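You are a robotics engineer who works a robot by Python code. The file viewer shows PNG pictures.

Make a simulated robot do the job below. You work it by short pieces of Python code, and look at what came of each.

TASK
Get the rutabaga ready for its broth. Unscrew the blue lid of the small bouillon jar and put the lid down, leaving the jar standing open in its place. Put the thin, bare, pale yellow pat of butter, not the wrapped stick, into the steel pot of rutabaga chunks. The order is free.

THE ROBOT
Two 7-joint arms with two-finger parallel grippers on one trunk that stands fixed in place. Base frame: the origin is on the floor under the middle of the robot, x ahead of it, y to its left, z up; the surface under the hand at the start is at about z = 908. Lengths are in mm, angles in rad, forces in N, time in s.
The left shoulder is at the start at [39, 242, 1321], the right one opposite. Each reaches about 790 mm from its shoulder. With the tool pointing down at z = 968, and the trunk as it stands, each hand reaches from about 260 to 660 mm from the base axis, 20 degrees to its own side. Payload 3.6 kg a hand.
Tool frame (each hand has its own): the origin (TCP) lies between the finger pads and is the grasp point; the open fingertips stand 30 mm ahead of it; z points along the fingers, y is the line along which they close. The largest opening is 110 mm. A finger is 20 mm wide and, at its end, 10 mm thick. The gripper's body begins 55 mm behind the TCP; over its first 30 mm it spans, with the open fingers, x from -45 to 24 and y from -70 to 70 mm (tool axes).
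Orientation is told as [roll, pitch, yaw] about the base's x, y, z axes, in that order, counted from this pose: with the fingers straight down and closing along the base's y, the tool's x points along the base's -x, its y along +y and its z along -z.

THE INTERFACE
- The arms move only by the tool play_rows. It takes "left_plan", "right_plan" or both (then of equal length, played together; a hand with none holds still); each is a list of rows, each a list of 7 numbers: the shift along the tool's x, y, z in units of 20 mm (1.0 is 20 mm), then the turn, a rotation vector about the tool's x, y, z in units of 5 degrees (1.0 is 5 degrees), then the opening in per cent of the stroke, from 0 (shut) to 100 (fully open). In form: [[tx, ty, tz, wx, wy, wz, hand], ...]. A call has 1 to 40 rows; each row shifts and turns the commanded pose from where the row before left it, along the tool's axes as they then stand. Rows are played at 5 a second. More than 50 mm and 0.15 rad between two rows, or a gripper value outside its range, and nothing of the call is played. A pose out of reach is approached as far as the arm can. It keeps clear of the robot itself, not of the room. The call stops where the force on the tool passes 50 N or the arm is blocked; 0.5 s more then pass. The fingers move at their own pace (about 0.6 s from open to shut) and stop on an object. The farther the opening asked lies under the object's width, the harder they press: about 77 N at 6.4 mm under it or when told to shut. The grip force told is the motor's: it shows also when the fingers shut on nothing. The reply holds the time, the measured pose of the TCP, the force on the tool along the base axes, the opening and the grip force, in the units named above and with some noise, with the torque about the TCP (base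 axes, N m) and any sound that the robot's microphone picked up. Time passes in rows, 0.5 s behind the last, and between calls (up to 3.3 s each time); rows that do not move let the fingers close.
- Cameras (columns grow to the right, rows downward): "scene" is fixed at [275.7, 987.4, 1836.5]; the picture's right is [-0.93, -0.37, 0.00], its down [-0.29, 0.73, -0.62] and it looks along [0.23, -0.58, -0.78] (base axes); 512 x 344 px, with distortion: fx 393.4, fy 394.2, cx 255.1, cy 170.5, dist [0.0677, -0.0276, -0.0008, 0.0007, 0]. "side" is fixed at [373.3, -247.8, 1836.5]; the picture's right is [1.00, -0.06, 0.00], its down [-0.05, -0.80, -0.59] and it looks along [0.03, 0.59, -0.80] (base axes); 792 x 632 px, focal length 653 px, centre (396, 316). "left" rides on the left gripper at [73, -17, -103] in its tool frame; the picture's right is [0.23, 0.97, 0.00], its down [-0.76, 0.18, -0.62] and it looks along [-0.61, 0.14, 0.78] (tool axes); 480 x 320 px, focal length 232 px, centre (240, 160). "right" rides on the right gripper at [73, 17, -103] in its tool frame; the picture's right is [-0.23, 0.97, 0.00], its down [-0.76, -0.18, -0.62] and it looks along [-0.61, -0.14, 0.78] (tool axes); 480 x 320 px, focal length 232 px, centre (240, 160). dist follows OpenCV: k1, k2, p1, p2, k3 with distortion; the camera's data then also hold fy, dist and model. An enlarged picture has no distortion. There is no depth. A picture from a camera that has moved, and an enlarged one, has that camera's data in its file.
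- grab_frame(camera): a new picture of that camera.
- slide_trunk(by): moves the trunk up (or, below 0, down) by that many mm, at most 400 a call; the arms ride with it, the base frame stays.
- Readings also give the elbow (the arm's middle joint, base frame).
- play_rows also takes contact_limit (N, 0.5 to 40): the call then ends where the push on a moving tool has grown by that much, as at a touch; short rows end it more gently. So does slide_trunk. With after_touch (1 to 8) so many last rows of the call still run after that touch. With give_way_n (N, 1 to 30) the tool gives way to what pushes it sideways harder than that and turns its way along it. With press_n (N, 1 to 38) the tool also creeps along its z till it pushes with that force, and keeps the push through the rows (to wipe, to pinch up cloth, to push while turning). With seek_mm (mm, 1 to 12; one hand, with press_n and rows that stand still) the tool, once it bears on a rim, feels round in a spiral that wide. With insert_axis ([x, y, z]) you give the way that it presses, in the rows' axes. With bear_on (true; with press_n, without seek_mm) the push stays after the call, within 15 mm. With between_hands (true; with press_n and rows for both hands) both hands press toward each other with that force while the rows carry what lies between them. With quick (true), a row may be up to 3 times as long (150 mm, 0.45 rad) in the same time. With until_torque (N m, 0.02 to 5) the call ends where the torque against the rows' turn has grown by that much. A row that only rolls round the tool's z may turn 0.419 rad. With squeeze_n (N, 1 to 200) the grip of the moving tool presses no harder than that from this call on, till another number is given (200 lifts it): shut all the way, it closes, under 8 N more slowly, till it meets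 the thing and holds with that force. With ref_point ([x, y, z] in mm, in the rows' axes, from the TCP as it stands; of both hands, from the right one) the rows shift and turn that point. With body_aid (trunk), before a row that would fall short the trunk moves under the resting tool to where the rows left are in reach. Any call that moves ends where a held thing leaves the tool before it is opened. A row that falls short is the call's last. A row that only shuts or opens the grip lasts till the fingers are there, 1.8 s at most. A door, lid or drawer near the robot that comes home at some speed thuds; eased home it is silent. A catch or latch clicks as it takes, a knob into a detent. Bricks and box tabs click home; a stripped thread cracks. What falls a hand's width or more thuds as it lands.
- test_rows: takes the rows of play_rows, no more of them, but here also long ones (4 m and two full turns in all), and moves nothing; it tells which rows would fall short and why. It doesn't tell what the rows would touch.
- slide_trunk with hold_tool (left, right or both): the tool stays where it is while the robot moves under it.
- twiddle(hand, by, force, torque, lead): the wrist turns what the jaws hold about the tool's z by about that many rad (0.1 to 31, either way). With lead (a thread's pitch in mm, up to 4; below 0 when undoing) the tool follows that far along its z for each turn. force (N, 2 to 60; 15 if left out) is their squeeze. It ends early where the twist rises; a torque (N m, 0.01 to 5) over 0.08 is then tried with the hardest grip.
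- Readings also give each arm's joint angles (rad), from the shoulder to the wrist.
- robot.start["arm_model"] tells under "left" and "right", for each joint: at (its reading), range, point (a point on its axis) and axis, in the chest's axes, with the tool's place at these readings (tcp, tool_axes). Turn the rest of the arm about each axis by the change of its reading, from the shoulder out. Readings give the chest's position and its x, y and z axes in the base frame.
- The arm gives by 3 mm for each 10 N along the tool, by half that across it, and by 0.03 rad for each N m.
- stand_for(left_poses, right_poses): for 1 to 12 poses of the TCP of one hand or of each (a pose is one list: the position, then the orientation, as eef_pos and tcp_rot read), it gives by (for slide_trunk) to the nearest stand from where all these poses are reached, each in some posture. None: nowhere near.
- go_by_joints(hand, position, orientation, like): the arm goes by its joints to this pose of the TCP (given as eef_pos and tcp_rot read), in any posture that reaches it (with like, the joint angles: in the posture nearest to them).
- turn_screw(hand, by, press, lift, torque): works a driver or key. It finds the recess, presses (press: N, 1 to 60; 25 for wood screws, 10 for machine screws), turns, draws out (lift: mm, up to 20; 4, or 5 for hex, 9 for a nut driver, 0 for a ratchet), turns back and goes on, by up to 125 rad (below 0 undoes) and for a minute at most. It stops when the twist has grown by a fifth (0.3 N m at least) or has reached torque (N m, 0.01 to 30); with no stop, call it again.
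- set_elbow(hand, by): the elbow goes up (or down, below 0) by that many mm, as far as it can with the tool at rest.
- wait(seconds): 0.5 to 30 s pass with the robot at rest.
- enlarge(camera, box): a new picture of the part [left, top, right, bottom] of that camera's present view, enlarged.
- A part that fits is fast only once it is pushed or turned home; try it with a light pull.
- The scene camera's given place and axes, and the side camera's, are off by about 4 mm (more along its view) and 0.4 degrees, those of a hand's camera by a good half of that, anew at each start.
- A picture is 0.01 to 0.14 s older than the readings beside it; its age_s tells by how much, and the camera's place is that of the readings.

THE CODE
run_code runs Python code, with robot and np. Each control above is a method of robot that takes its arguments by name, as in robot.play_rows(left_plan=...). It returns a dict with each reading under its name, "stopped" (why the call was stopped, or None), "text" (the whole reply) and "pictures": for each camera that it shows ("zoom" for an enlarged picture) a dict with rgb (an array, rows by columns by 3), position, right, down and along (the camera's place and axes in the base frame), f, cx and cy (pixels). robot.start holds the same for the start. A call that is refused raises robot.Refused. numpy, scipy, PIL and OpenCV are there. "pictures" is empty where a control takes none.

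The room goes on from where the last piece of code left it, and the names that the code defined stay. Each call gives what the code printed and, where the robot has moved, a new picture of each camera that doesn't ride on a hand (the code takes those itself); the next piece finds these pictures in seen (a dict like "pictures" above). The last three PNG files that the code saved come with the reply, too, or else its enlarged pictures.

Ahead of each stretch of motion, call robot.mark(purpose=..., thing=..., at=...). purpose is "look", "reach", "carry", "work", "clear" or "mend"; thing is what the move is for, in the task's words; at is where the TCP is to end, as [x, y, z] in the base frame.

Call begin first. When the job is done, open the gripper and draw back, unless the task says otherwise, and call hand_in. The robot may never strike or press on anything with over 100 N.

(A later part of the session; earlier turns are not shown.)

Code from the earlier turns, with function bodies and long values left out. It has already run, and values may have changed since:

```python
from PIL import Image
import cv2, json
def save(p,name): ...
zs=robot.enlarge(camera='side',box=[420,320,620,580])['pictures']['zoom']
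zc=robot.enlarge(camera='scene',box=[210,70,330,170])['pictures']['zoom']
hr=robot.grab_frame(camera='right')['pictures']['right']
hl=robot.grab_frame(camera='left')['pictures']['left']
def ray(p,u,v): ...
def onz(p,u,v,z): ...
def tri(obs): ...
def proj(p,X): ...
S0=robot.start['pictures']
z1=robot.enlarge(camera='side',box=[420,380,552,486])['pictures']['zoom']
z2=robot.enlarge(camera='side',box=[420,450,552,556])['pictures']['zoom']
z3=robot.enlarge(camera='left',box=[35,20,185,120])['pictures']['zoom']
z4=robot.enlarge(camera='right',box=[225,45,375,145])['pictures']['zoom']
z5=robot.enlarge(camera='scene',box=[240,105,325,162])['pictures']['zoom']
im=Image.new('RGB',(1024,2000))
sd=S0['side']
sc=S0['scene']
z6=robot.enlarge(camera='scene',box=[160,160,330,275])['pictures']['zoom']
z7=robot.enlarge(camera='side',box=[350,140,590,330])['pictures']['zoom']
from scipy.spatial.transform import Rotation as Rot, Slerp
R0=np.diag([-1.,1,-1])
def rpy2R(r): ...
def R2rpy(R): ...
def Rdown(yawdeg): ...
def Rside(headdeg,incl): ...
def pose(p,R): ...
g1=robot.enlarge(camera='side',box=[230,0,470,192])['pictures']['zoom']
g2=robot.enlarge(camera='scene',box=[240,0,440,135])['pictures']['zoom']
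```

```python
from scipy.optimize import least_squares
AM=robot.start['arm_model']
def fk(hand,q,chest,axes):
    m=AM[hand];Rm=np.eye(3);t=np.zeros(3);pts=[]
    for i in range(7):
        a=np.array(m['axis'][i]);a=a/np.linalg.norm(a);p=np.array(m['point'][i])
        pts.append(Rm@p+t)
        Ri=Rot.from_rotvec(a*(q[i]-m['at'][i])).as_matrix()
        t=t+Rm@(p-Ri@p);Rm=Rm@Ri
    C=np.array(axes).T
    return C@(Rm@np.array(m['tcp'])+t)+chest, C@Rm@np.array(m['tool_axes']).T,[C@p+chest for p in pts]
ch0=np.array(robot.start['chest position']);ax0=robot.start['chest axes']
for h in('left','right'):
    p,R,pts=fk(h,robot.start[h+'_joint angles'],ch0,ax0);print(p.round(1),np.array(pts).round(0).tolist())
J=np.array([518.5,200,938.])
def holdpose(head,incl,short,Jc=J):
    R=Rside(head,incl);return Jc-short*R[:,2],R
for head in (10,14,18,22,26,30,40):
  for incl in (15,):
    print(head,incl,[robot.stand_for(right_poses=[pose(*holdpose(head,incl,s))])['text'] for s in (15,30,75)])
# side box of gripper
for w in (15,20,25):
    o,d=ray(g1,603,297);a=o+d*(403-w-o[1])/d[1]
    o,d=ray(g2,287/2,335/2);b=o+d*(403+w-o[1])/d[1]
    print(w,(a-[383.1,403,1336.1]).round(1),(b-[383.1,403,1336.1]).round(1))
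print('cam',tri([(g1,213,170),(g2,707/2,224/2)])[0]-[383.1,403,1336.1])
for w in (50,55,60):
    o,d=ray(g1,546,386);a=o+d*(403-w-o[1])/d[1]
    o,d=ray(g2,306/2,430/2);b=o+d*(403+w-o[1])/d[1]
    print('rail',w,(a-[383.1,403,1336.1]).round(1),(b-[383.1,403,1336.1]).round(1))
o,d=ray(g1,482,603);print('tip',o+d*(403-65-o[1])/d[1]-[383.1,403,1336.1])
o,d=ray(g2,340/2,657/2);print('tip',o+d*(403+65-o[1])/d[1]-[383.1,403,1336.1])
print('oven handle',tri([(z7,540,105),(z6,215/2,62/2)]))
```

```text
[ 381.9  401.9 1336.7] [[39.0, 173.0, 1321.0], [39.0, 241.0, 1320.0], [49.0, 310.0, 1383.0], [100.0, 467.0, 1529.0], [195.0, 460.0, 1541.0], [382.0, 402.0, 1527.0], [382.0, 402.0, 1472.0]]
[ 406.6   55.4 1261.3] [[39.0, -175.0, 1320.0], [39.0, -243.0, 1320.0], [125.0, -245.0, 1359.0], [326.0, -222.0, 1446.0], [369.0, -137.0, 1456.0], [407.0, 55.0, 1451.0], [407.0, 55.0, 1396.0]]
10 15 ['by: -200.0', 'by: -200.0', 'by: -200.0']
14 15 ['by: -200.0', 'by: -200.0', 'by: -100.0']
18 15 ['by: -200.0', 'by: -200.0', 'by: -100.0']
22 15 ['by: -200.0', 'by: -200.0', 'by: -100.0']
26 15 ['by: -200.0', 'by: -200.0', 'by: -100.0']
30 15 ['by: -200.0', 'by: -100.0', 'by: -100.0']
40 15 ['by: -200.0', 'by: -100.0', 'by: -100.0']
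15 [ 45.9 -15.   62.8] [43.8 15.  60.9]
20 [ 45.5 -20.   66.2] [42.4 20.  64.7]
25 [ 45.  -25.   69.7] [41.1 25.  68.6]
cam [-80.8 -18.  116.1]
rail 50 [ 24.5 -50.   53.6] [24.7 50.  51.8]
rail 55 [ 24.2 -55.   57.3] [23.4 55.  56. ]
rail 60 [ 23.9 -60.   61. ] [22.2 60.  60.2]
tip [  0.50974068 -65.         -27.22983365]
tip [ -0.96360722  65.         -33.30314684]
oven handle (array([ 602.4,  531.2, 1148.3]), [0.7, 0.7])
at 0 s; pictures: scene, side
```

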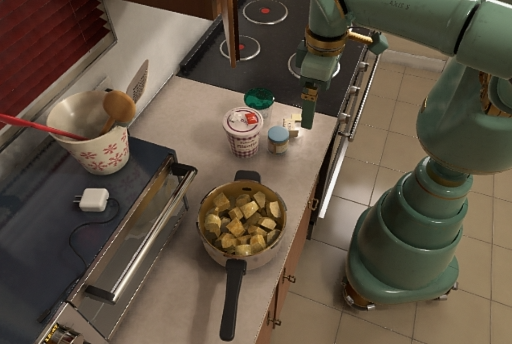

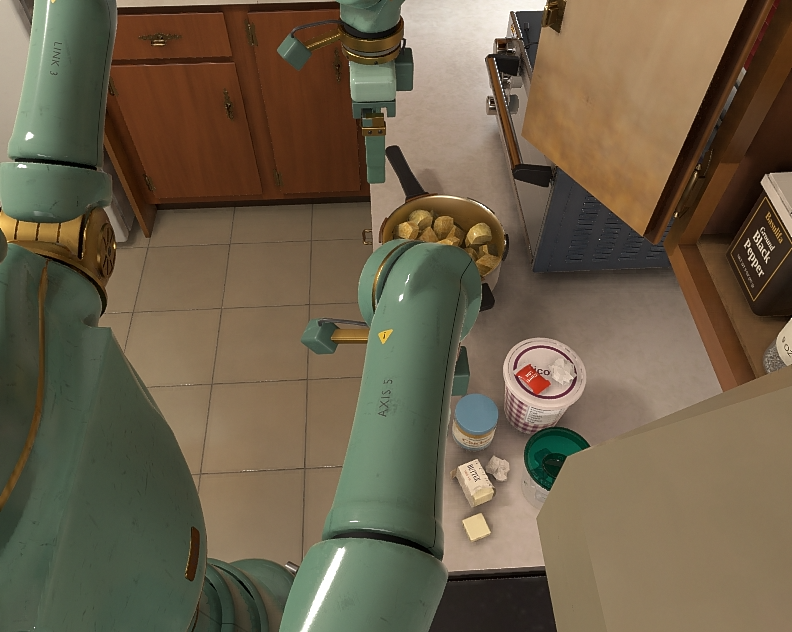

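```python
def ik(hand,p,R,q0,chest,axes,w=0.5):
    rg=np.array(AM[hand]['range']);q0=np.clip(np.array(q0,float),rg[:,0]+.011,rg[:,1]-.011)
    def f(q):
        pp,RR,_=fk(hand,q,chest,axes)
        return np.r_[pp-p,300*Rot.from_matrix(RR@R.T).as_rotvec(),w*(q-q0)]
    s=least_squares(f,q0,bounds=(rg[:,0]+.01,rg[:,1]-.01))
    return s.x,np.linalg.norm(s.fun[:6])
ch1=ch0+[0,0,-200]
def follow(hand,poses,q,chest,every=5):
    for i,(p,R) in enumerate(poses):
        q,e=ik(hand,p,R,q,chest,ax0)
        if i%every==every-1 or i==len(poses)-1 or e>2:
            pts=fk(hand,q,chest,ax0)[2]
            print(i,np.round(p),q.round(2),'err %.1f'%e,'elbow',pts[3].round(),'wrist',pts[5].round())
    return q
def lin(p0,R0_,p1,R1,n):
    s=Slerp([0,1],Rot.from_matrix([R0_,R1]))
    return [(np.array(p0)+(np.array(p1)-p0)*t,s(t).as_matrix()) for t in np.linspace(0,1,n+1)[1:]]
def liny(p0,y0,p1,y1,n):
    return [(np.array(p0)+(np.array(p1,float)-p0)*t,Rdown(y0+(y1-y0)*t)) for t in np.linspace(0,1,n+1)[1:]]
print('right')
pp,Rh=holdpose(18,15,85)
q=follow('right',lin(np.array([408,57,1062.]),Rdown(0),pp,Rh,20),robot.start['right_joint angles'],ch1)
qR=follow('right',lin(pp,Rh,*holdpose(18,15,15),5),q,ch1)
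print('left')
q=follow('left',liny([383,403,1136],0,[505,196,1060],-215,25),robot.start['left_joint angles'],ch1)
q=follow('left',liny([505,196,1060],-215,[505,196,997],-215,5),q,ch1)
q=follow('left',liny([505,196,997],-215,[505,196,997],85,20),q,ch1)
q=follow('left',liny([505,196,997],85,[470,300,940],20,10),q,ch1)
q=follow('left',liny([470,300,1020],20,[505,53,940],-72,10),q,ch1)
q=follow('left',liny([505,53,1060],-72,[490,521,1030],-20,10),q,ch1)
print(robot.stand_for(left_poses=[pose([505,196,997],Rdown(y)) for y in (-200,-100,0,90)]+[pose([505,53,940],Rdown(-72)),pose([490,521,1060],Rdown(0))],right_poses=[pose(*holdpose(18,15,15))]*6)['text'])
```

```text
right
4 [ 416.   86. 1036.] [ 2.03 -0.01 -1.69  1.61 -1.99  1.66 -2.1 ] err 0.0 elbow [ 327. -212. 1242.] wrist [ 356.   75. 1216.]
9 [ 424.  116. 1011.] [ 2.03 -0.08 -1.79  1.74 -2.34  1.53 -1.81] err 0.0 elbow [ 326. -190. 1236.] wrist [ 311.   90. 1162.]
14 [432. 145. 985.] [ 2.02 -0.22 -1.96  1.78 -2.74  1.54 -1.53] err 0.0 elbow [ 320. -150. 1225.] wrist [ 280.  104. 1091.]
17 [437. 163. 970.] [ 2.13 -0.39 -2.16  1.75 -2.85  1.48 -1.24] err 2.5 elbow [ 292. -101. 1240.] wrist [ 270.  111. 1045.]
18 [439. 169. 965.] [ 2.14 -0.39 -2.17  1.74 -2.85  1.45 -1.24] err 21.7 elbow [ 290. -101. 1244.] wrist [ 275.  111. 1047.]
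19 [440. 175. 960.] [ 2.15 -0.39 -2.18  1.73 -2.85  1.42 -1.24] err 41.1 elbow [ 289. -102. 1246.] wrist [ 280.  111. 1050.]
0 [453. 179. 956.] [ 2.12 -0.39 -2.19  1.68 -2.85  1.39 -1.25] err 41.2 elbow [ 293. -102. 1238.] wrist [ 293.  115. 1046.]
1 [466. 183. 953.] [ 2.09 -0.39 -2.21  1.62 -2.85  1.35 -1.27] err 41.3 elbow [ 297. -102. 1229.] wrist [ 306.  119. 1042.]
2 [479. 187. 949.] [ 2.05 -0.39 -2.22  1.56 -2.85  1.31 -1.28] err 41.4 elbow [ 301. -102. 1220.] wrist [ 319.  122. 1038.]
3 [492. 191. 946.] [ 2.01 -0.39 -2.22  1.5  -2.85  1.27 -1.3 ] err 41.5 elbow [ 305. -102. 1210.] wrist [ 333.  126. 1034.]
4 [505. 196. 942.] [ 1.98 -0.39 -2.23  1.44 -2.85  1.23 -1.32] err 41.6 elbow [ 308. -102. 1200.] wrist [ 346.  129. 1030.]
left
4 [ 407.  362. 1121.] [-0.33  2.26  0.55  1.74  2.79 -1.85  0.31] err 0.0 elbow [ 140.  472. 1306.] wrist [ 407.  361. 1311.]
9 [ 432.  320. 1106.] [-0.56  2.27  0.81  1.72  2.73 -1.88 -0.29] err 0.0 elbow [ 181.  465. 1287.] wrist [ 432.  320. 1296.]
14 [ 456.  279. 1090.] [-0.78  2.33  1.04  1.66  2.67 -1.92 -0.91] err 0.0 elbow [ 223.  449. 1266.] wrist [ 456.  279. 1280.]
19 [ 481.  237. 1075.] [-0.99  2.42  1.26  1.58  2.61 -1.98 -1.54] err 0.0 elbow [ 262.  426. 1240.] wrist [ 480.  237. 1265.]
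24 [ 505.  196. 1060.] [-1.14  2.54  1.41  1.47  2.55 -2.04 -2.22] err 0.0 elbow [ 296.  393. 1216.] wrist [ 505.  196. 1250.]
4 [505. 196. 997.] [-1.14  2.54  1.22  1.54  2.42 -1.75 -2.35] err 0.0 elbow [ 296.  395. 1211.] wrist [ 505.  196. 1187.]
4 [505. 196. 997.] [-1.09  2.56  1.14  1.54  2.45 -1.69 -1.09] err 0.0 elbow [ 294.  391. 1223.] wrist [ 505.  196. 1187.]
9 [505. 196. 997.] [-1.09  2.56  1.14  1.54  2.45 -1.69  0.22] err 0.0 elbow [ 294.  391. 1223.] wrist [ 505.  196. 1187.]
14 [505. 196. 997.] [-1.09  2.56  1.14  1.54  2.45 -1.69  1.53] err 0.0 elbow [ 294.  391. 1223.] wrist [ 505.  196. 1187.]
19 [505. 196. 997.] [-1.09  2.56  1.14  1.54  2.45 -1.69  2.84] err 0.0 elbow [ 294.  391. 1223.] wrist [ 505.  196. 1187.]
4 [488. 248. 968.] [-1.14  2.38  1.15  1.65  2.34 -1.68  2.24] err 0.0 elbow [ 271.  436. 1199.] wrist [ 487.  248. 1158.]
9 [470. 300. 940.] [-1.14  2.24  1.08  1.73  2.26 -1.62  1.58] err 0.0 elbow [ 243.  470. 1186.] wrist [ 470.  300. 1130.]
4 [488. 176. 980.] [-1.14  2.55  1.19  1.62  2.38 -1.67  1.  ] err 0.0 elbow [ 298.  392. 1211.] wrist [ 487.  176. 1170.]
5 [491. 152. 972.] [-1.14  2.56  1.18  1.67  2.34 -1.61  0.86] err 17.8 elbow [ 299.  391. 1211.] wrist [ 478.  168. 1164.]
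6 [494. 127. 964.] [-1.14  2.56  1.18  1.71  2.31 -1.54  0.71] err 37.1 elbow [ 299.  391. 1211.] wrist [ 469.  162. 1159.]
7 [498. 102. 956.] [-1.14  2.56  1.17  1.75  2.27 -1.48  0.56] err 57.0 elbow [ 299.  391. 1211.] wrist [ 460.  157. 1155.]
8 [502.  78. 948.] [-1.14  2.56  1.17  1.78  2.24 -1.42  0.41] err 77.2 elbow [ 299.  391. 1211.] wrist [ 453.  153. 1150.]
9 [505.  53. 940.] [-1.14  2.56  1.16  1.81  2.2  -1.36  0.26] err 97.9 elbow [ 299.  391. 1210.] wrist [ 446.  150. 1146.]
0 [ 504.  100. 1057.] [-1.14  2.56  1.44  1.65  2.46 -1.84  0.47] err 56.6 elbow [ 297.  389. 1218.] wrist [ 465.  154. 1242.]
1 [ 502.  147. 1054.] [-1.14  2.56  1.41  1.57  2.5  -1.93  0.52] err 24.5 elbow [ 298.  389. 1217.] wrist [ 483.  169. 1242.]
4 [ 498.  287. 1045.] [-1.11  2.33  1.33  1.52  2.51 -2.01  0.55] err 0.0 elbow [ 258.  447. 1207.] wrist [ 497.  287. 1235.]
9 [ 490.  521. 1030.] [-1.13  2.07  1.28  1.12  2.43 -2.1   0.4 ] err 0.0 elbow [ 204.  501. 1179.] wrist [ 490.  521. 1220.]
by: None
at 0 s; pictures: scene, side
```

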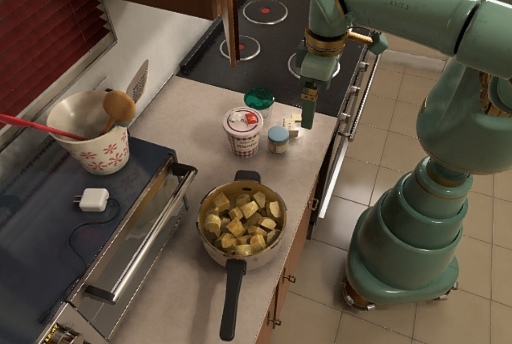

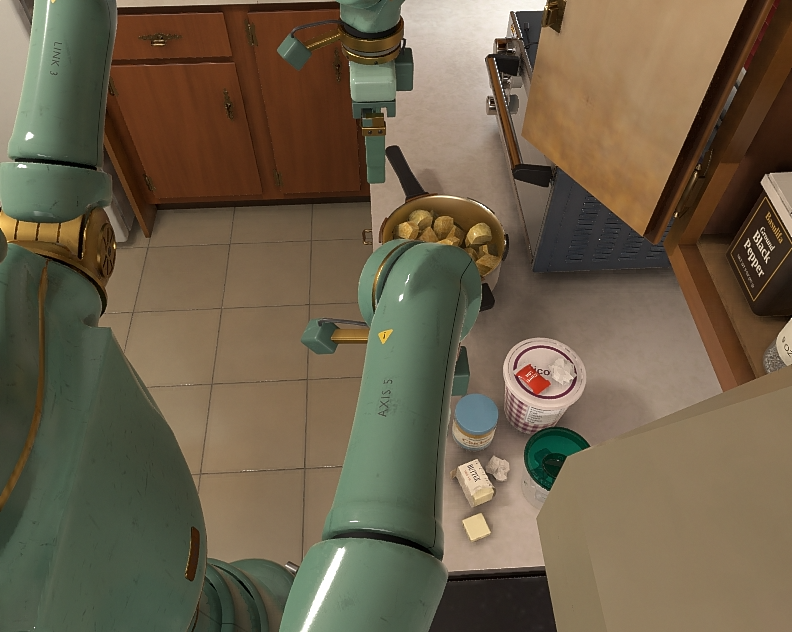

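```python
import time
rng=np.random.default_rng(0)
_AX={h:[np.array(a)/np.linalg.norm(a) for a in AM[h]['axis']] for h in AM}
_K={h:[np.array([[0,-a[2],a[1]],[a[2],0,-a[0]],[-a[1],a[0],0]]) for a in _AX[h]] for h in AM}
_P={h:np.array(AM[h]['point']) for h in AM}
def fkj(hand,q,chest,axes=None):
    m=AM[hand];Rm=np.array(ax0 if axes is None else axes).T;t=np.array(chest,float);pts=[];axs=[]
    for i in range(7):
        p=_P[hand][i];pts.append(Rm@p+t);axs.append(Rm@_AX[hand][i])
        th=q[i]-m['at'][i];K=_K[hand][i];Ri=np.eye(3)+np.sin(th)*K+(1-np.cos(th))*K@K
        t=t+Rm@(p-Ri@p);Rm=Rm@Ri
    p=Rm@np.array(m['tcp'])+t;pts=np.array(pts);axs=np.array(axs)
    return p,Rm@np.array(m['tool_axes']).T,pts,np.vstack([np.cross(axs,p-pts).T,300*axs.T])
def ik2(hand,p,R,q,chest,axes=None,it=60):
    rg=np.array(AM[hand]['range']);q=np.array(q,float)
    for k in range(it):
        pp,RR,pts,Jm=fkj(hand,q,chest,axes)
        e=np.r_[p-pp,300*cv2.Rodrigues(R@RR.T)[0].ravel()]
        if np.linalg.norm(e)<0.2:break
        free=np.ones(7,bool)
        for _ in range(3):
            Jf=Jm*free;dq=Jf.T@np.linalg.solve(Jf@Jf.T+25*np.eye(6),e)
            bad=((q<=rg[:,0]+1e-6)&(dq<0))|((q>=rg[:,1]-1e-6)&(dq>0))
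            if not bad.any():break
            free&=~bad
        q=np.clip(q+dq*min(1,0.5/(np.abs(dq).max()+1e-9)),rg[:,0],rg[:,1])
    return q,np.linalg.norm(e),pts
def allik(hand,p,R,chest,n=120,tol=0.35):
    rg=np.array(AM[hand]['range']);sol=[]
    for k in range(n):
        q,e,pts=ik2(hand,np.array(p,float),R,rng.uniform(rg[:,0],rg[:,1]),chest)
        if e<0.5: sol.append((np.minimum(q-rg[:,0],rg[:,1]-q)[:6].min(),q,pts))
    sol.sort(key=lambda s:-s[0]);out=[]
    for s in sol:
        if all(np.abs(s[1]-o[1]).max()>tol for o in out): out.append(s)
    return out
t0=time.time()
for dz in (-100,-150,-200):
    print('== trunk',dz,'right hold')
    for m,q,pts in allik('right',*holdpose(18,15,15),ch0+[0,0,dz])[:8]: print(' %.2f'%m,q.round(2),pts[3].round())
for dz in (-150,-200):
    print('== trunk',dz,'left lid')
    for m,q,pts in allik('left',[510,197,997],Rdown(0),ch0+[0,0,dz])[:8]: print(' %.2f'%m,q.round(2),pts[3].round())
for dz in (0,-100,-200):
    print('== trunk',dz,'left pat')
    for m,q,pts in allik('left',[505,53,940],Rdown(-72),ch0+[0,0,dz])[:6]: print(' %.2f'%m,q.round(2),pts[3].round())
print(time.time()-t0)
print(robot.stand_for(left_poses=[pose([510,197,997],Rdown(-160))],right_poses=[pose(*holdpose(18,15,23))])['text'])
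print(robot.stand_for(left_poses=[pose([510,197,997],Rdown(0))],right_poses=[pose(*holdpose(18,15,23))])['text'])
print(robot.stand_for(left_poses=[pose([505,53,940],Rdown(-72))],right_poses=[pose(*holdpose(18,15,23))])['text'])
print(robot.stand_for(left_poses=[pose([490,521,1060],Rdown(0))],right_poses=[pose(*holdpose(18,15,23))])['text'])
```

```text
== trunk -100 right hold
 0.16 [ 0.99 -0.24 -1.62  1.18  2.38  1.34 -1.93] [ 278. -141. 1045.]
 0.16 [ 0.89 -0.24 -1.48  1.17 -0.13 -1.29  1.84] [ 261. -140. 1024.]
 0.12 [ 1.21 -0.28 -1.91  1.18  0.27 -1.42  2.25] [ 303. -130. 1095.]
 0.08 [ 0.6  -0.32 -1.1   1.18  2.08  1.06 -2.24] [ 201. -120.  982.]
 0.08 [ 1.32 -0.32 -2.05  1.18  2.71  1.43 -1.59] [ 310. -119. 1121.]
 0.08 [ 0.59 -0.33 -1.09  1.18 -0.5  -1.05  1.46] [ 198. -118.  981.]
== trunk -150 right hold
 0.19 [ 1.1  -0.22 -1.6   1.31  2.46  1.46 -2.03] [ 297. -147. 1020.]
 0.18 [ 1.09 -0.22 -1.6   1.31  0.16 -1.45  1.95] [ 297. -147. 1019.]
 0.12 [ 1.41 -0.28 -1.96  1.31  0.49 -1.5   2.32] [ 323. -130. 1098.]
 0.10 [ 0.68 -0.3  -1.13  1.31  2.18  1.22 -2.39] [ 221. -125.  944.]
 0.08 [ 0.65 -0.32 -1.08  1.31 -0.33 -1.19  1.38] [ 212. -120.  939.]
 0.00 [ 1.51 -0.33 -2.07  1.31  2.86  1.49 -1.58] [ 323. -119. 1123.]
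== trunk -200 right hold
 0.19 [ 1.26 -0.21 -1.63  1.4   2.59  1.56 -2.06] [ 318. -150. 1012.]
 0.19 [ 1.31 -0.21 -1.68  1.4   0.41 -1.56  2.06] [ 323. -148. 1026.]
 0.17 [ 1.   -0.23 -1.35  1.4   0.1  -1.49  1.69] [ 284. -144.  951.]
 0.15 [ 0.92 -0.25 -1.28  1.4   2.33  1.45 -2.38] [ 270. -139.  936.]
 0.07 [ 0.71 -0.34 -1.06  1.4  -0.2  -1.31  1.31] [ 225. -116.  902.]
 0.02 [ 1.78 -0.38 -2.17  1.4   0.81 -1.45  2.55] [ 319. -103. 1149.]
== trunk -150 left lid
 0.84 [ 1.77  0.63 -1.73  1.53 -2.02  1.81 -2.82] [ 306.  402. 1204.]
 0.65 [ 1.53  0.63 -1.38  1.53  2.21 -2.11  1.61] [ 308.  401. 1151.]
 0.53 [ 1.95  0.58 -2.01  1.53  2.33 -1.59  1.33] [ 304.  391. 1247.]
 0.43 [ 1.5   0.62 -1.33  1.53 -2.43  2.15 -3.  ] [ 308.  400. 1143.]
 0.33 [ 2.09  0.51 -2.23  1.53 -1.53  1.42 -2.75] [ 301.  374. 1280.]
 0.30 [ 1.26  0.53 -0.96  1.53  2.26 -2.57  1.87] [ 308.  379. 1087.]
 0.16 [ 2.18  0.43 -2.41  1.53  2.53 -1.28  1.09] [ 298.  354. 1306.]
== trunk -200 left lid
 0.65 [ 1.72  0.63 -1.51  1.51 -2.21  2.09 -2.97] [ 307.  400. 1149.]
 0.55 [ 2.06  0.57 -2.02  1.51 -1.7   1.68 -2.83] [ 296.  388. 1225.]
 0.51 [ 1.71  0.63 -1.48  1.51  2.36 -2.12  1.62] [ 308.  400. 1145.]
 0.39 [ 1.48  0.58 -1.14  1.51  2.39 -2.47  1.84] [ 314.  389. 1094.]
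 0.36 [ 2.13  0.54 -2.14  1.51  2.5  -1.59  1.26] [ 292.  380. 1242.]
 0.09 [ 1.45  0.56 -1.08  1.51 -2.78  2.55  3.  ] [ 315.  385. 1085.]
 0.08 [ 2.32  0.39 -2.48  1.51 -1.2   1.34 -2.87] [ 282.  342. 1291.]
 0.06 [ 2.32  0.37 -2.5   1.51  2.71 -1.32  1.  ] [ 281.  339. 1294.]
== trunk 0 left pat
 0.58 [ 1.31  0.18 -1.71  1.14  1.8  -1.51  0.19] [ 335.  269. 1221.]
 0.54 [ 1.46  0.14 -1.98  1.14 -1.91  1.31  2.54] [ 346.  259. 1257.]
 0.53 [ 0.98  0.13 -1.1   1.14  1.48 -1.94  0.22] [ 298.  255. 1144.]
 0.50 [ 1.5   0.12 -2.07  1.14  2.02 -1.24  0.11] [ 348.  253. 1269.]
 0.36 [ 0.78 -0.04 -0.65  1.14  1.17 -2.19  0.13] [ 263.  210. 1103.]
 0.25 [ 1.12  0.18 -1.36  1.14 -2.62  1.76  2.28] [ 315.  267. 1175.]
== trunk -100 left pat
 0.65 [ 1.49  0.25 -1.66  1.32  1.99 -1.7   0.34] [ 346.  290. 1176.]
 0.61 [ 1.19  0.21 -1.18  1.32  1.82 -2.14  0.47] [ 326.  278. 1099.]
 0.46 [ 1.76  0.17 -2.1   1.32 -1.66  1.32  2.57] [ 350.  267. 1248.]
 0.31 [ 1.3   0.24 -1.36  1.32 -2.55  1.97  2.28] [ 335.  287. 1128.]
 0.27 [ 1.87  0.09 -2.3   1.32  2.37 -1.16  0.05] [ 348.  246. 1277.]
 0.19 [ 1.91  0.05 -2.37  1.32 -1.3   1.1   2.54] [ 346.  237. 1287.]
== trunk -200 left pat
 0.67 [ 1.67  0.27 -1.61  1.37 -2.12  1.88  2.38] [ 348.  296. 1134.]
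 0.67 [ 1.57  0.27 -1.46  1.37  2.18 -2.04  0.52] [ 348.  295. 1107.]
 0.51 [ 1.96  0.2  -2.06  1.37 -1.58  1.49  2.48] [ 338.  276. 1209.]
 0.50 [ 1.88  0.23 -1.94  1.37  2.36 -1.59  0.27] [ 342.  285. 1189.]
 0.38 [ 1.32  0.19 -1.07  1.37  2.14 -2.49  0.75] [ 341.  275. 1042.]
 0.25 [ 2.1   0.09 -2.31  1.37  2.61 -1.28  0.02] [ 326.  248. 1247.]
6.462156534194946
by: -200.0
by: -200.0
by: None
by: -200.0
at 0 s; pictures: scene, side
```

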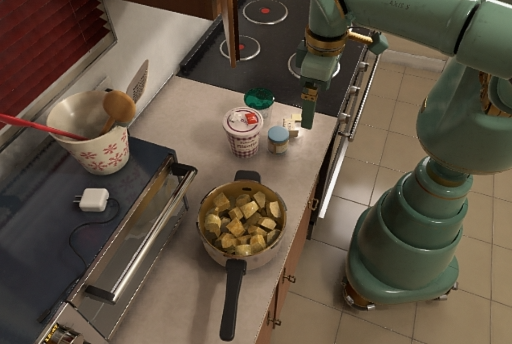

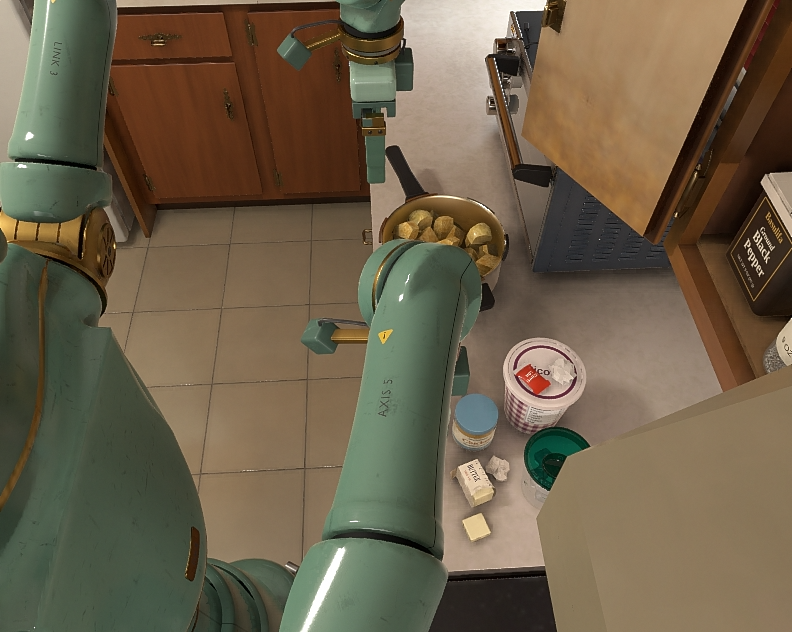

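```python
o,d=ray(sd,537,515)
for y in (-30,-60,-90,-120):
    X=o+d*(y-o[1])/d[1];print('hood cand',X.round(),proj(sc,X).round(),proj(hr,X).round(),proj(hl,X).round())
def handpts(hand,w=110):
    s=1 if hand=='right' else -1;P=[]
    for x in(-10,10):
        for y in(-1,1):
            P+= [[x,y*(w/2+10),30],[x,y*(w/2+15),-55]]
    for x in(-24,24):
        for y in(-55,55):
            for z in(-55,-100):P.append([x,y,z])
    for y in(-20,20):
        for z in(-63,-105):P.append([-45,y,z])
    for x in(65,102):
        for y in(0,38):
            for z in(-97,-138):P.append([x,s*y,z])
    return np.array(P,float)
def simj(hand,q0,q1,chest,n=12):
    q0=np.array(q0);q1=np.array(q1);a=fkj(hand,q0,chest)[0];b=fkj(hand,q1,chest)[0]
    for t in np.linspace(0,1,n+1):
        p,R,pts,_=fkj(hand,q0+(q1-q0)*t,chest);H=handpts(hand)@R.T+p
        s=np.clip((p-a)@(b-a)/((b-a)@(b-a)),0,1)
        print('%.2f'%t,p.round(),'dev %.0f'%np.linalg.norm(p-a-s*(b-a)),'z',R[:,2].round(2),'min',H.min(0).round(),'max',H.max(0).round(),'el',pts[3].round(),'wr',pts[5].round())
J=np.array([518.5,200,940.])
pR,Rh=holdpose(18,15,100,J);pR=pR+[0,0,30]
qR,e,pts=ik2('right',pR,Rh,[1.35,-0.15,-1.7,1.65,0.41,-1.7,2.06],ch1);print(pR,qR.round(2),e)
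simj('right',robot.start['right_joint angles'],qR,ch1)
pL=np.array([485,235,1090.])
qL,e,pts=ik2('left',pL,Rdown(-215),[2.2,0.65,-1.95,1.55,2.45,-1.95,-2.3],ch1);print(qL.round(2),e)
simj('left',robot.start['left_joint angles'],qL,ch1)
```

```text
hood cand [ 526.  -30. 1198.] [[306.  25.]] [[188. 214.]] [[-166.  106.]]
hood cand [ 505.  -60. 1286.] [[321.  -9.]] [[123. 293.]] [[-398.  124.]]
hood cand [ 484.  -90. 1374.] [[337. -47.]] [[-38. 488.]] [[-1074.   177.]]
hood cand [ 463. -120. 1462.] [[355. -91.]] [[-1093.  1770.]] [[-34595.   2797.]]
[426.63499487 170.15125044 995.88190451] [ 1.25 -0.16 -1.55  1.79  0.58 -2.01  2.1 ] 0.09424630902755789
0.00 [ 407.   55. 1061.] dev 0 z [-0.  0. -1.] min [ 305.  -15. 1031.] max [ 452.  125. 1200.] el [ 326. -222. 1246.] wr [ 407.   55. 1251.]
0.08 [ 386.  108. 1041.] dev 30 z [-0.08  0.24 -0.97] min [295.  27. 997.] max [ 443.  179. 1196.] el [ 333. -218. 1227.] wr [ 402.   64. 1225.]
0.17 [ 360.  161. 1036.] dev 69 z [-0.18  0.47 -0.86] min [290.  61. 984.] max [ 427.  231. 1206.] el [ 339. -213. 1208.] wr [ 394.   71. 1200.]
0.25 [ 336.  208. 1047.] dev 110 z [-0.26  0.68 -0.68] min [ 273.   97. 1000.] max [ 418.  271. 1220.] el [ 343. -208. 1188.] wr [ 385.   78. 1176.]
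0.33 [ 322.  246. 1069.] dev 148 z [-0.27  0.85 -0.45] min [ 251.  132. 1043.] max [ 406.  297. 1224.] el [ 347. -203. 1168.] wr [ 374.   85. 1154.]
0.42 [ 322.  272. 1094.] dev 175 z [-0.21  0.95 -0.21] min [ 253.  157. 1056.] max [ 416.  312. 1217.] el [ 348. -198. 1148.] wr [ 362.   91. 1134.]
0.50 [ 337.  285. 1114.] dev 188 z [-0.06  1.   -0.01] min [ 283.  151. 1057.] max [ 445.  318. 1186.] el [ 349. -194. 1127.] wr [ 348.   96. 1116.]
0.58 [ 363.  287. 1122.] dev 183 z [0.15 0.98 0.12] min [ 298.  133. 1046.] max [ 455.  322. 1190.] el [ 348. -189. 1107.] wr [ 333.  100. 1099.]
0.67 [ 391.  277. 1114.] dev 163 z [0.39 0.91 0.16] min [ 307.  115. 1036.] max [ 447.  322. 1184.] el [ 345. -184. 1087.] wr [ 318.  104. 1084.]
0.75 [ 416.  258. 1092.] dev 130 z [0.6  0.79 0.11] min [314. 105. 985.] max [ 469.  314. 1152.] el [ 342. -179. 1068.] wr [ 302.  107. 1072.]
0.83 [ 431.  232. 1060.] dev 89 z [ 0.77  0.64 -0.01] min [316. 104. 953.] max [ 494.  298. 1109.] el [ 337. -175. 1048.] wr [ 285.  110. 1061.]
0.92 [ 434.  202. 1026.] dev 44 z [ 0.87  0.47 -0.14] min [294. 102. 932.] max [ 492.  273. 1088.] el [ 330. -170. 1029.] wr [ 269.  112. 1052.]
1.00 [427. 170. 996.] dev 0 z [ 0.92  0.3  -0.26] min [263.  86. 923.] max [ 477.  242. 1067.] el [ 323. -165. 1011.] wr [ 252.  114. 1045.]
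[ 2.21  0.69 -1.93  1.53  2.66 -1.98 -2.33] 0.020180233958675246
0.00 [ 382.  402. 1137.] dev 0 z [ 0. -0. -1.] min [ 280.  332. 1107.] max [ 427.  472. 1275.] el [ 100.  467. 1329.] wr [ 382.  402. 1327.]
0.08 [ 361.  452. 1132.] dev 55 z [ 0.06 -0.1  -0.99] min [ 246.  384. 1095.] max [ 404.  528. 1267.] el [  61.  497. 1300.] wr [ 349.  471. 1320.]
0.17 [ 344.  484. 1111.] dev 94 z [ 0.11 -0.21 -0.97] min [ 221.  415. 1069.] max [ 386.  564. 1240.] el [  36.  521. 1261.] wr [ 323.  525. 1296.]
0.25 [ 339.  497. 1081.] dev 118 z [ 0.14 -0.33 -0.93] min [ 214.  429. 1037.] max [ 387.  591. 1199.] el [  26.  538. 1217.] wr [ 312.  560. 1258.]
0.33 [ 346.  491. 1050.] dev 129 z [ 0.15 -0.44 -0.89] min [ 231.  430. 1007.] max [ 406.  616. 1166.] el [  33.  549. 1174.] wr [ 318.  574. 1218.]
0.42 [ 364.  468. 1023.] dev 132 z [ 0.13 -0.53 -0.84] min [273. 420. 986.] max [ 431.  618. 1138.] el [  55.  553. 1138.] wr [ 340.  569. 1183.]
0.50 [ 388.  432. 1007.] dev 133 z [ 0.08 -0.59 -0.8 ] min [314. 402. 974.] max [ 455.  596. 1119.] el [  88.  550. 1113.] wr [ 373.  544. 1160.]
0.58 [ 413.  389. 1001.] dev 127 z [ 0.01 -0.61 -0.79] min [343. 347. 958.] max [ 482.  559. 1114.] el [ 128.  541. 1102.] wr [ 411.  504. 1152.]
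0.67 [ 435.  343. 1006.] dev 110 z [-0.05 -0.58 -0.82] min [378. 284. 954.] max [ 509.  505. 1119.] el [ 170.  525. 1107.] wr [ 445.  453. 1161.]
0.75 [ 453.  301. 1018.] dev 87 z [-0.1  -0.5  -0.86] min [410. 231. 963.] max [ 557.  435. 1134.] el [ 209.  504. 1127.] wr [ 472.  396. 1182.]
0.83 [ 466.  267. 1036.] dev 61 z [-0.11 -0.37 -0.92] min [427. 195. 983.] max [ 582.  356. 1155.] el [ 239.  479. 1161.] wr [ 487.  337. 1211.]
0.92 [ 476.  244. 1059.] dev 33 z [-0.07 -0.2  -0.98] min [ 432.  175. 1016.] max [ 595.  324. 1193.] el [ 258.  449. 1205.] wr [ 491.  282. 1245.]
1.00 [ 485.  235. 1090.] dev 0 z [ 0.  0. -1.] min [ 434.  172. 1060.] max [ 590.  298. 1228.] el [ 261.  417. 1254.] wr [ 485.  235. 1280.]
at 0 s; pictures: none, as the robot has not moved
```

```python
from scipy.spatial import cKDTree
def box(x0,x1,y0,y1,z0,z1,s=7):
    g=np.meshgrid(*[np.linspace(a,b,max(2,int(abs(b-a)/s)+1)) for a,b in((x0,x1),(y0,y1),(z0,z1))],indexing='ij')
    m=np.ones(g[0].shape,bool);m[1:-1,1:-1,1:-1]=False
    return np.stack([a[m] for a in g],1)
def cloud(hand,w=110):
    s=1 if hand=='right' else -1
    c=[box(-10,10,w/2,w/2+10,10,30),box(-10,10,-w/2-10,-w/2,10,30),box(-10,10,w/2,w/2+13.5,-45,10),box(-10,10,-w/2-13.5,-w/2,-45,10),
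       box(-12,12,w/2,w/2+15,-65,-45),box(-12,12,-w/2-15,-w/2,-65,-45),box(-24,24,-54,54,-105,-55),box(-45,-24,-18,18,-103,-63)]
    ax=np.array([[-.23*s,.97,0],[-.76,-.18*s,-.62],[-.61,-.14*s,.78]])
    c.append(box(-14,14,-14,14,-14,14)@ax+[81,18.5*s,-115])
    th=np.linspace(0,2*np.pi,24,endpoint=False)
    for z in np.arange(-105,-230,-8): r=37 if z>-160 else 46;c.append(np.stack([r*np.cos(th),r*np.sin(th),0*th+z],1))
    return np.vstack(c)
CL,CR=cloud('left'),cloud('right')
def hd(pl,Rl,pr,Rr,cl=None,cr=None):
    return cKDTree((CL if cl is None else cl)@Rl.T+pl).query((CR if cr is None else cr)@Rr.T+pr)[0].min()
qL0=np.array(robot.start['left_joint angles']);qR0=np.array(robot.start['right_joint angles'])
pl,Rl,_,_=fkj('left',qL0,ch0)
for short,up in ((100,0),(100,15),(120,0)):
  for seed in ([1.35,-0.15,-1.7,1.65,0.41,-1.7,2.06],[1.05,-0.15,-1.35,1.65,0.2,-1.7,1.8],[1.55,-0.2,-1.9,1.65,0.7,-1.7,2.3]):
    pR,Rh=holdpose(18,15,short,J);pR=pR+[0,0,200+up]
    qR,e,pts=ik2('right',pR,Rh,seed,ch0)
    ds=[];dv=[];a=fkj('right',qR0,ch0)[0]
    for t in np.linspace(0,1,25):
        p,R,_,_=fkj('right',qR0+(qR-qR0)*t,ch0);ds.append(hd(pl,Rl,p,R))
        s=np.clip((p-a)@(pR-a)/((pR-a)@(pR-a)),0,1);dv.append(np.linalg.norm(p-a-s*(pR-a)))
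    print(short,up,qR.round(2),pts[3].round(),'min d %.0f dev %.0f'%(min(ds),max(dv)))
pR,Rh=holdpose(18,15,100,J);pR=pR+[0,0,210]
for pL in ([430,300,1300],[430,330,1300],[420,330,1270],[400,420,1300]):
  for seed in ([2.2,0.65,-1.95,1.55,2.45,-1.95,-2.3],[2.4,0.65,-2.25,1.55,2.65,-1.75,-2.3]):
    pL=np.array(pL,float);qL,e,pts=ik2('left',pL,Rdown(-200),seed,ch0)
    ds=[];dv=[];zs_=[];xm=[]
    for t in np.linspace(0,1,25):
        p,R,_,_=fkj('left',qL0+(qL-qL0)*t,ch0);ds.append(hd(p,R,pR,Rh));zs_.append(p[2]);xm.append((CL@R.T+p)[:,0].max())
        s=np.clip((p-pl)@(pL-pl)/((pL-pl)@(pL-pl)),0,1);dv.append(np.linalg.norm(p-pl-s*(pL-pl)))
    print(pL,qL.round(2),'e %.1f'%e,pts[3].round(),'min d %.0f dev %.0f sink %.0f xmax %.0f'%(min(ds),max(dv),pL[2]-min(zs_),max(xm)))
```

```text
100 0 [ 1.22 -0.15 -1.61  1.76  0.51 -1.96  2.13] [ 319. -168. 1200.] min d 23 dev 188
100 0 [ 0.94 -0.17 -1.4   1.76  0.23 -1.86  1.78] [ 277. -163. 1132.] min d 33 dev 201
100 0 [ 1.51 -0.19 -1.83  1.76  0.76 -1.96  2.44] [ 337. -156. 1278.] min d 12 dev 181
100 15 [ 1.24 -0.15 -1.58  1.77  0.54 -1.98  2.11] [ 321. -167. 1206.] min d 24 dev 188
100 15 [ 0.95 -0.18 -1.37  1.77  0.26 -1.88  1.76] [ 278. -159. 1136.] min d 25 dev 201
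100 15 [ 1.53 -0.19 -1.8   1.77  0.79 -1.98  2.42] [ 339. -157. 1286.] min d 13 dev 180
120 0 [ 1.19 -0.15 -1.6   1.83  0.53 -2.06  2.14] [ 315. -169. 1191.] min d 30 dev 187
120 0 [ 0.9  -0.17 -1.4   1.83  0.23 -1.93  1.78] [ 270. -163. 1123.] min d 35 dev 199
120 0 [ 1.49 -0.18 -1.81  1.83  0.8  -2.07  2.47] [ 337. -157. 1273.] min d 18 dev 181
[ 430.  300. 1300.] [ 2.38  0.92 -2.04  1.75  2.7  -2.03 -2.07] e 0.0 [ 201.  474. 1454.] min d 59 dev 126 sink 78 xmax 535
[ 430.  300. 1300.] [ 2.56  0.84 -2.31  1.75  2.72 -1.84 -2.24] e 0.0 [ 188.  459. 1489.] min d 50 dev 125 sink 85 xmax 538
[ 430.  330. 1300.] [ 2.39  0.98 -2.06  1.73  2.7  -2.07 -2.12] e 0.0 [ 190.  485. 1446.] min d 66 dev 133 sink 79 xmax 534
[ 430.  330. 1300.] [ 2.58  0.9  -2.33  1.73  2.71 -1.89 -2.29] e 0.0 [ 178.  472. 1480.] min d 53 dev 132 sink 88 xmax 538
[ 420.  330. 1270.] [ 2.35  1.04 -2.05  1.82  2.61 -2.01 -2.12] e 0.0 [ 185.  496. 1430.] min d 47 dev 137 sink 60 xmax 524
[ 420.  330. 1270.] [ 2.55  0.95 -2.35  1.82  2.62 -1.81 -2.28] e 0.0 [ 174.  483. 1467.] min d 35 dev 136 sink 67 xmax 527
[ 400.  420. 1300.] [ 2.48  1.2  -2.1   1.72  2.72 -2.27 -2.2 ] e 0.1 [ 140.  522. 1414.] min d 126 dev 142 sink 73 xmax 504
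[ 400.  420. 1300.] [ 2.71  1.12 -2.42  1.72  2.69 -2.08 -2.36] e 0.2 [ 130.  514. 1445.] min d 105 dev 139 sink 86 xmax 509
at 0 s; pictures: none, as the robot has not moved
```

```python
ST=dict(robot.start)
def upd(r,show=True):
    ST.update({k:v for k,v in r.items() if k!='pictures'})
    if show: print(r['text'])
    return r
pR,Rh=holdpose(18,15,110,J);pR=pR+[0,0,203]
qR,e,pts=ik2('right',pR,Rh,[1.33,-0.15,-1.68,1.65,0.41,-1.7,2.06],ch0)
print(qR.round(2),e)
for pL in ([430,325,1240],[435,330,1235],[440,320,1235]):
  for seed in ([2.1,0.65,-1.9,1.55,2.45,-1.95,-2.3],):
    pL=np.array(pL,float);qL,e,pts=ik2('left',pL,Rdown(-215),seed,ch0)
    ds=[];zs_=[];xm=[]
    for t in np.linspace(0,1,25):
        p,R,_,_=fkj('left',qL0+(qL-qL0)*t,ch0);ds.append(hd(p,R,pR,Rh));zs_.append(p[2]);H=CL@R.T+p
        D=np.array([[563+(665-563)*s,389+(206-389)*s,z] for s in np.linspace(0,1,20) for z in np.arange(1338,1600,10)])
        xm.append(cKDTree(D).query(H)[0].min())
    print(pL,qL.round(2),'e %.1f'%e,pts[3].round(),'min d %.0f sink %.0f door %.0f'%(min(ds),pL[2]-min(zs_),min(xm)))
robot.mark(purpose='reach',thing='bouillon jar',at=[float(a) for a in pR])
r=upd(robot.go_by_joints(hand='right',position=[float(a) for a in pR],orientation=[float(a) for a in R2rpy(Rh)],like=[float(a) for a in qR]))
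```

```text
[ 1.2  -0.15 -1.59  1.8   0.52 -2.01  2.12] 0.08544980699502051
[ 430.  325. 1240.] [ 2.17  1.05 -1.92  1.82  2.52 -2.   -2.36] e 0.0 [ 198.  497. 1405.] min d 35 sink 45 door 46
[ 435.  330. 1235.] [ 2.15  1.05 -1.92  1.8   2.5  -1.99 -2.38] e 0.0 [ 200.  497. 1402.] min d 37 sink 44 door 41
[ 440.  320. 1235.] [ 2.14  1.02 -1.91  1.79  2.5  -1.97 -2.37] e 0.0 [ 208.  491. 1404.] min d 30 sink 46 door 41
t: 4.7
left_eef_pos: [383.1, 403.2, 1336.0]
left_tcp_rot: [0.001, 0.0, 0.002]
left_ft_force: [0.9, -0.2, 0.7]
left_ft_torque: [0.02, -0.02, 0.0]
left_width: 110.2
left_grasp_force: 0.0
left_joint angles: [-0.099, 2.307, 0.258, 1.742, 2.861, -1.808, 0.867]
left_elbow: [100.8, 466.4, 1527.6]
right_eef_pos: [418.5, 166.8, 1170.2]
right_tcp_rot: [-0.012, -1.311, 0.328]
right_ft_force: [0.5, 0.1, -0.6]
right_ft_torque: [-0.03, 0.06, -0.02]
right_width: 109.9
right_grasp_force: 0.0
right_joint angles: [1.115, -0.143, -1.534, 1.803, 0.435, -1.984, 2.016]
right_elbow: [306.2, -170.5, 1171.9]
trunk travel left (down, up): [-435.0, 328.0]
chest position: [19.9, -0.6, 1321.2]
chest axes: [[0.9985, 0.0, -0.0543], [0.0, 1.0, -0.0003], [0.0543, 0.0003, 0.9985]]
at 5 s; pictures: scene, side
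```

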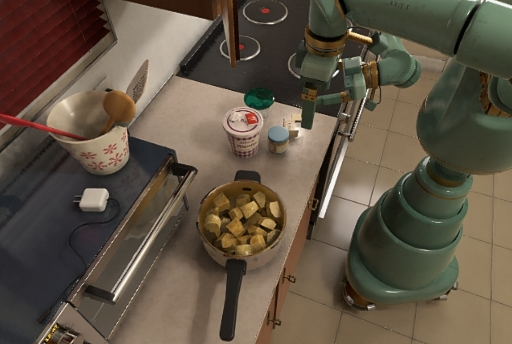

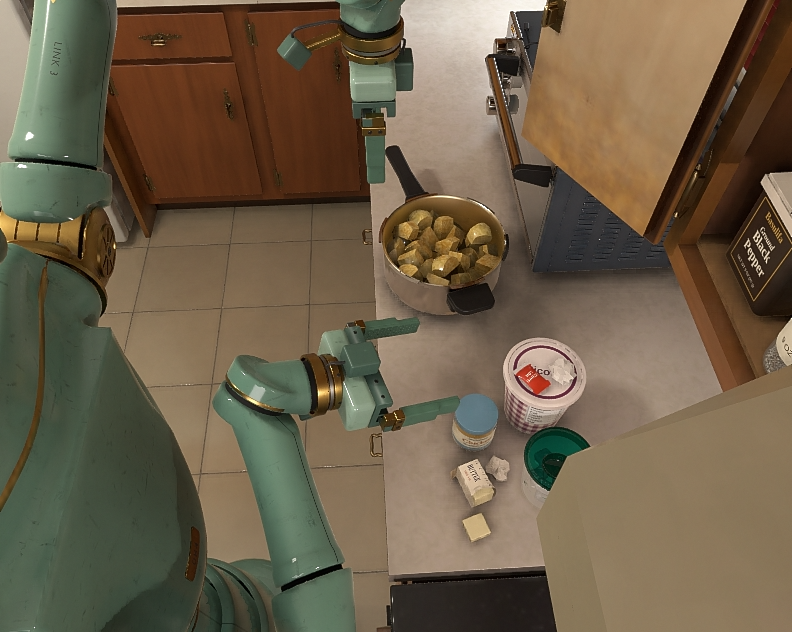

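```python
def cur(hand): return np.array(ST[hand+'_eef_pos'],float),rpy2R(ST[hand+'_tcp_rot'])
def Rz(deg): return Rot.from_euler('z',deg,degrees=True).as_matrix()
def torows(p,R,poses,ws):
    rows=[]
    if np.isscalar(ws): ws=[ws]*len(poses)
    for (p1,R1),w in zip(poses,ws):
        d=R.T@(np.array(p1)-p)/20;a=Rot.from_matrix(R.T@R1).as_rotvec(degrees=True)/5
        rows.append([float(x) for x in np.r_[d,a,np.clip(w/1.1,0,100)]]);p,R=np.array(p1,float),R1
    return rows
def hold2(head,incl,short,Jc):
    p,R=holdpose(head,incl,short,Jc);return p,R@Rz(180)
p,R=cur('right')
print(robot.test_rows(right_plan=[[0,0,0,0,0,-3,71]]*12)['text'])
print(robot.stand_for(right_poses=[pose(*hold2(18,15,15,J))])['text'])
for y in (-220,-160,-100,-40,20,80):
    print(y,robot.stand_for(left_poses=[pose([505,196,997],Rdown(y))],right_poses=[pose(*hold2(18,15,15,np.array([505,196,940.])))])['text'],
      round(hd(np.array([505,196,997.]),Rdown(y),*hold2(18,15,15,np.array([505,196,940.])),cloud('left',64),cloud('right',67))))
hr2=robot.grab_frame(camera='right')['pictures']['right']
z8=robot.enlarge(camera='side',box=[360,185,530,321])['pictures']['zoom'];save(z8,'z8.png')
z9=robot.enlarge(camera='side',box=[420,325,620,525])['pictures']['zoom'];save(z9,'z9.png')
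z10=robot.enlarge(camera='side',box=[300,300,480,444])['pictures']['zoom'];save(z10,'z10.png')
P10=cur('right')
```

```text
every row is in reach
by: -200.0
-220 by: -200.0 9
-160 by: -200.0 14
-100 by: -200.0 9
-40 by: -200.0 9
20 by: -200.0 14
80 by: -200.0 9
at 5 s; pictures: scene, side, z8.png, z9.png, z10.png
```

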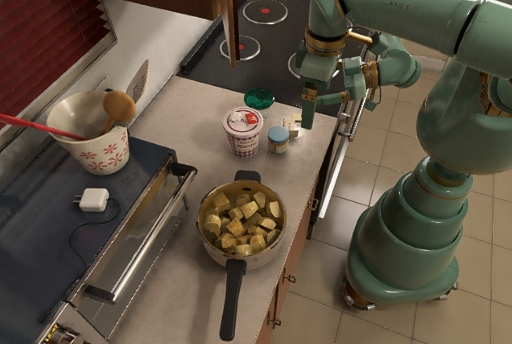

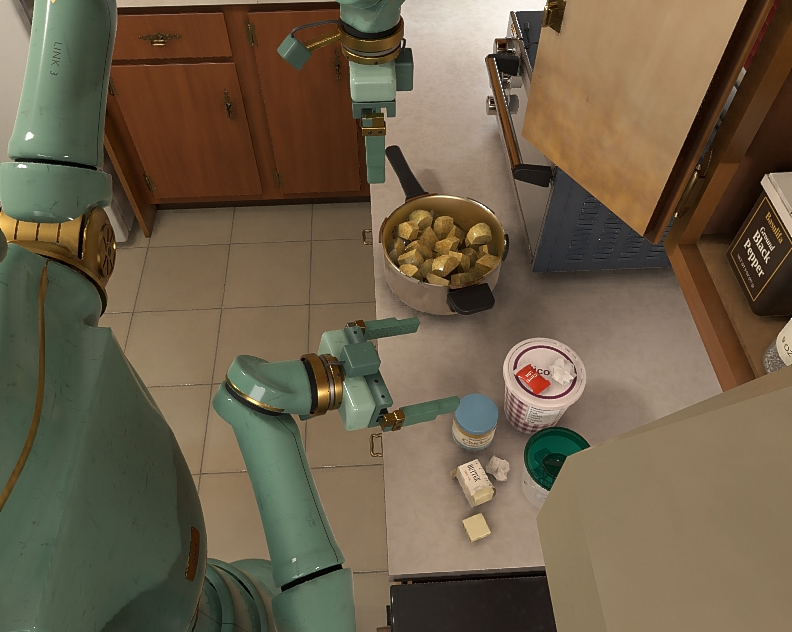

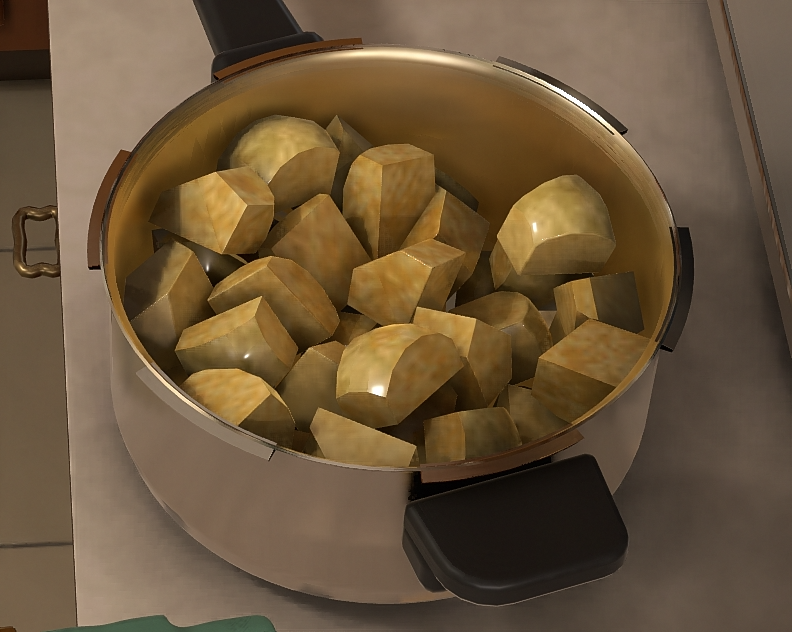

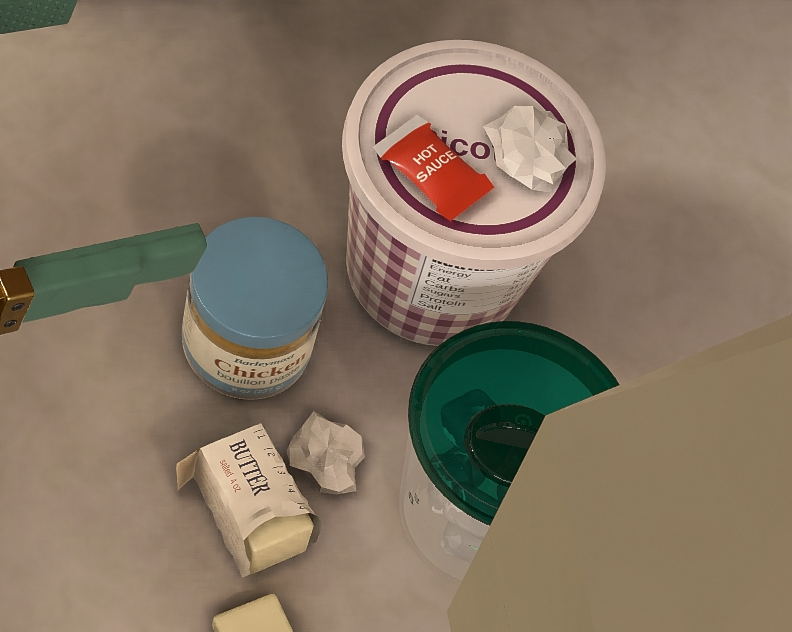

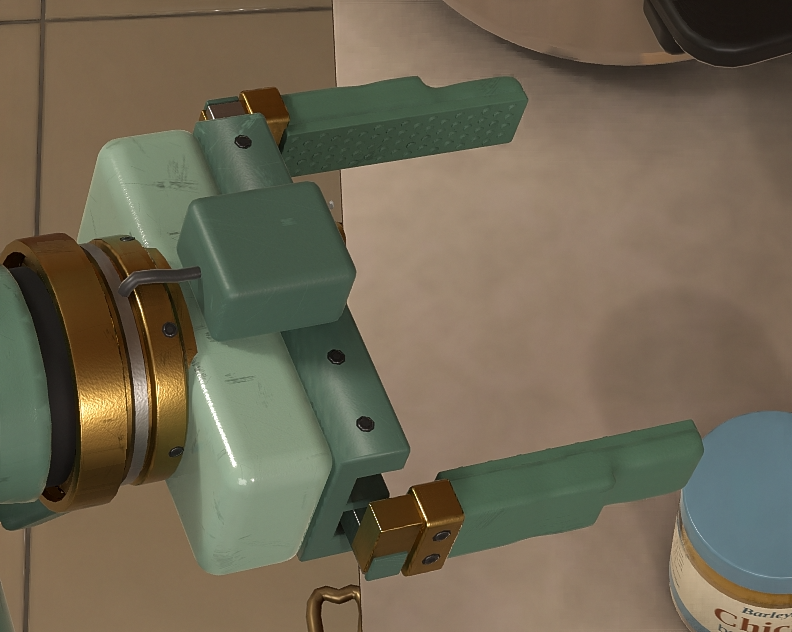

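```python
pL=np.array([435,325,1235.]);RL=Rdown(-215)
qL,e,pts=ik2('left',pL,RL,[2.15,0.65,-1.95,1.55,2.45,-1.95,-2.3],ch0);print(qL.round(2),e)
robot.mark(purpose='reach',thing='blue lid',at=[float(a) for a in pL])
r=upd(robot.go_by_joints(hand='left',position=[float(a) for a in pL],orientation=[float(a) for a in R2rpy(RL)],like=[float(a) for a in qL]))
```

```text
[ 2.18  1.03 -1.96  1.81  2.5  -1.96 -2.39] 0.001866435509726566
t: 9.1
left_eef_pos: [435.5, 326.3, 1235.0]
left_tcp_rot: [0.003, 0.003, 2.529]
left_ft_force: [-0.3, -0.1, 1.0]
left_ft_torque: [0.03, -0.01, 0.02]
left_width: 110.2
left_grasp_force: 0.1
left_joint angles: [2.126, 1.044, -1.885, 1.81, 2.499, -1.997, -2.36]
left_elbow: [204.0, 495.3, 1401.3]
right_eef_pos: [418.6, 166.6, 1170.1]
right_tcp_rot: [-0.016, -1.311, 0.331]
right_ft_force: [0.2, -0.3, -0.7]
right_ft_torque: [-0.02, -0.01, 0.0]
right_width: 109.9
right_grasp_force: 0.1
right_joint angles: [1.124, -0.141, -1.539, 1.803, 0.442, -1.986, 2.025]
right_elbow: [306.9, -168.3, 1173.6]
trunk travel left (down, up): [-435.0, 328.0]
chest position: [20.0, -0.8, 1320.9]
chest axes: [[0.9985, 0.0, -0.0545], [0.0, 1.0, -0.0002], [0.0545, 0.0002, 0.9985]]
at 9 s; pictures: scene, side
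```

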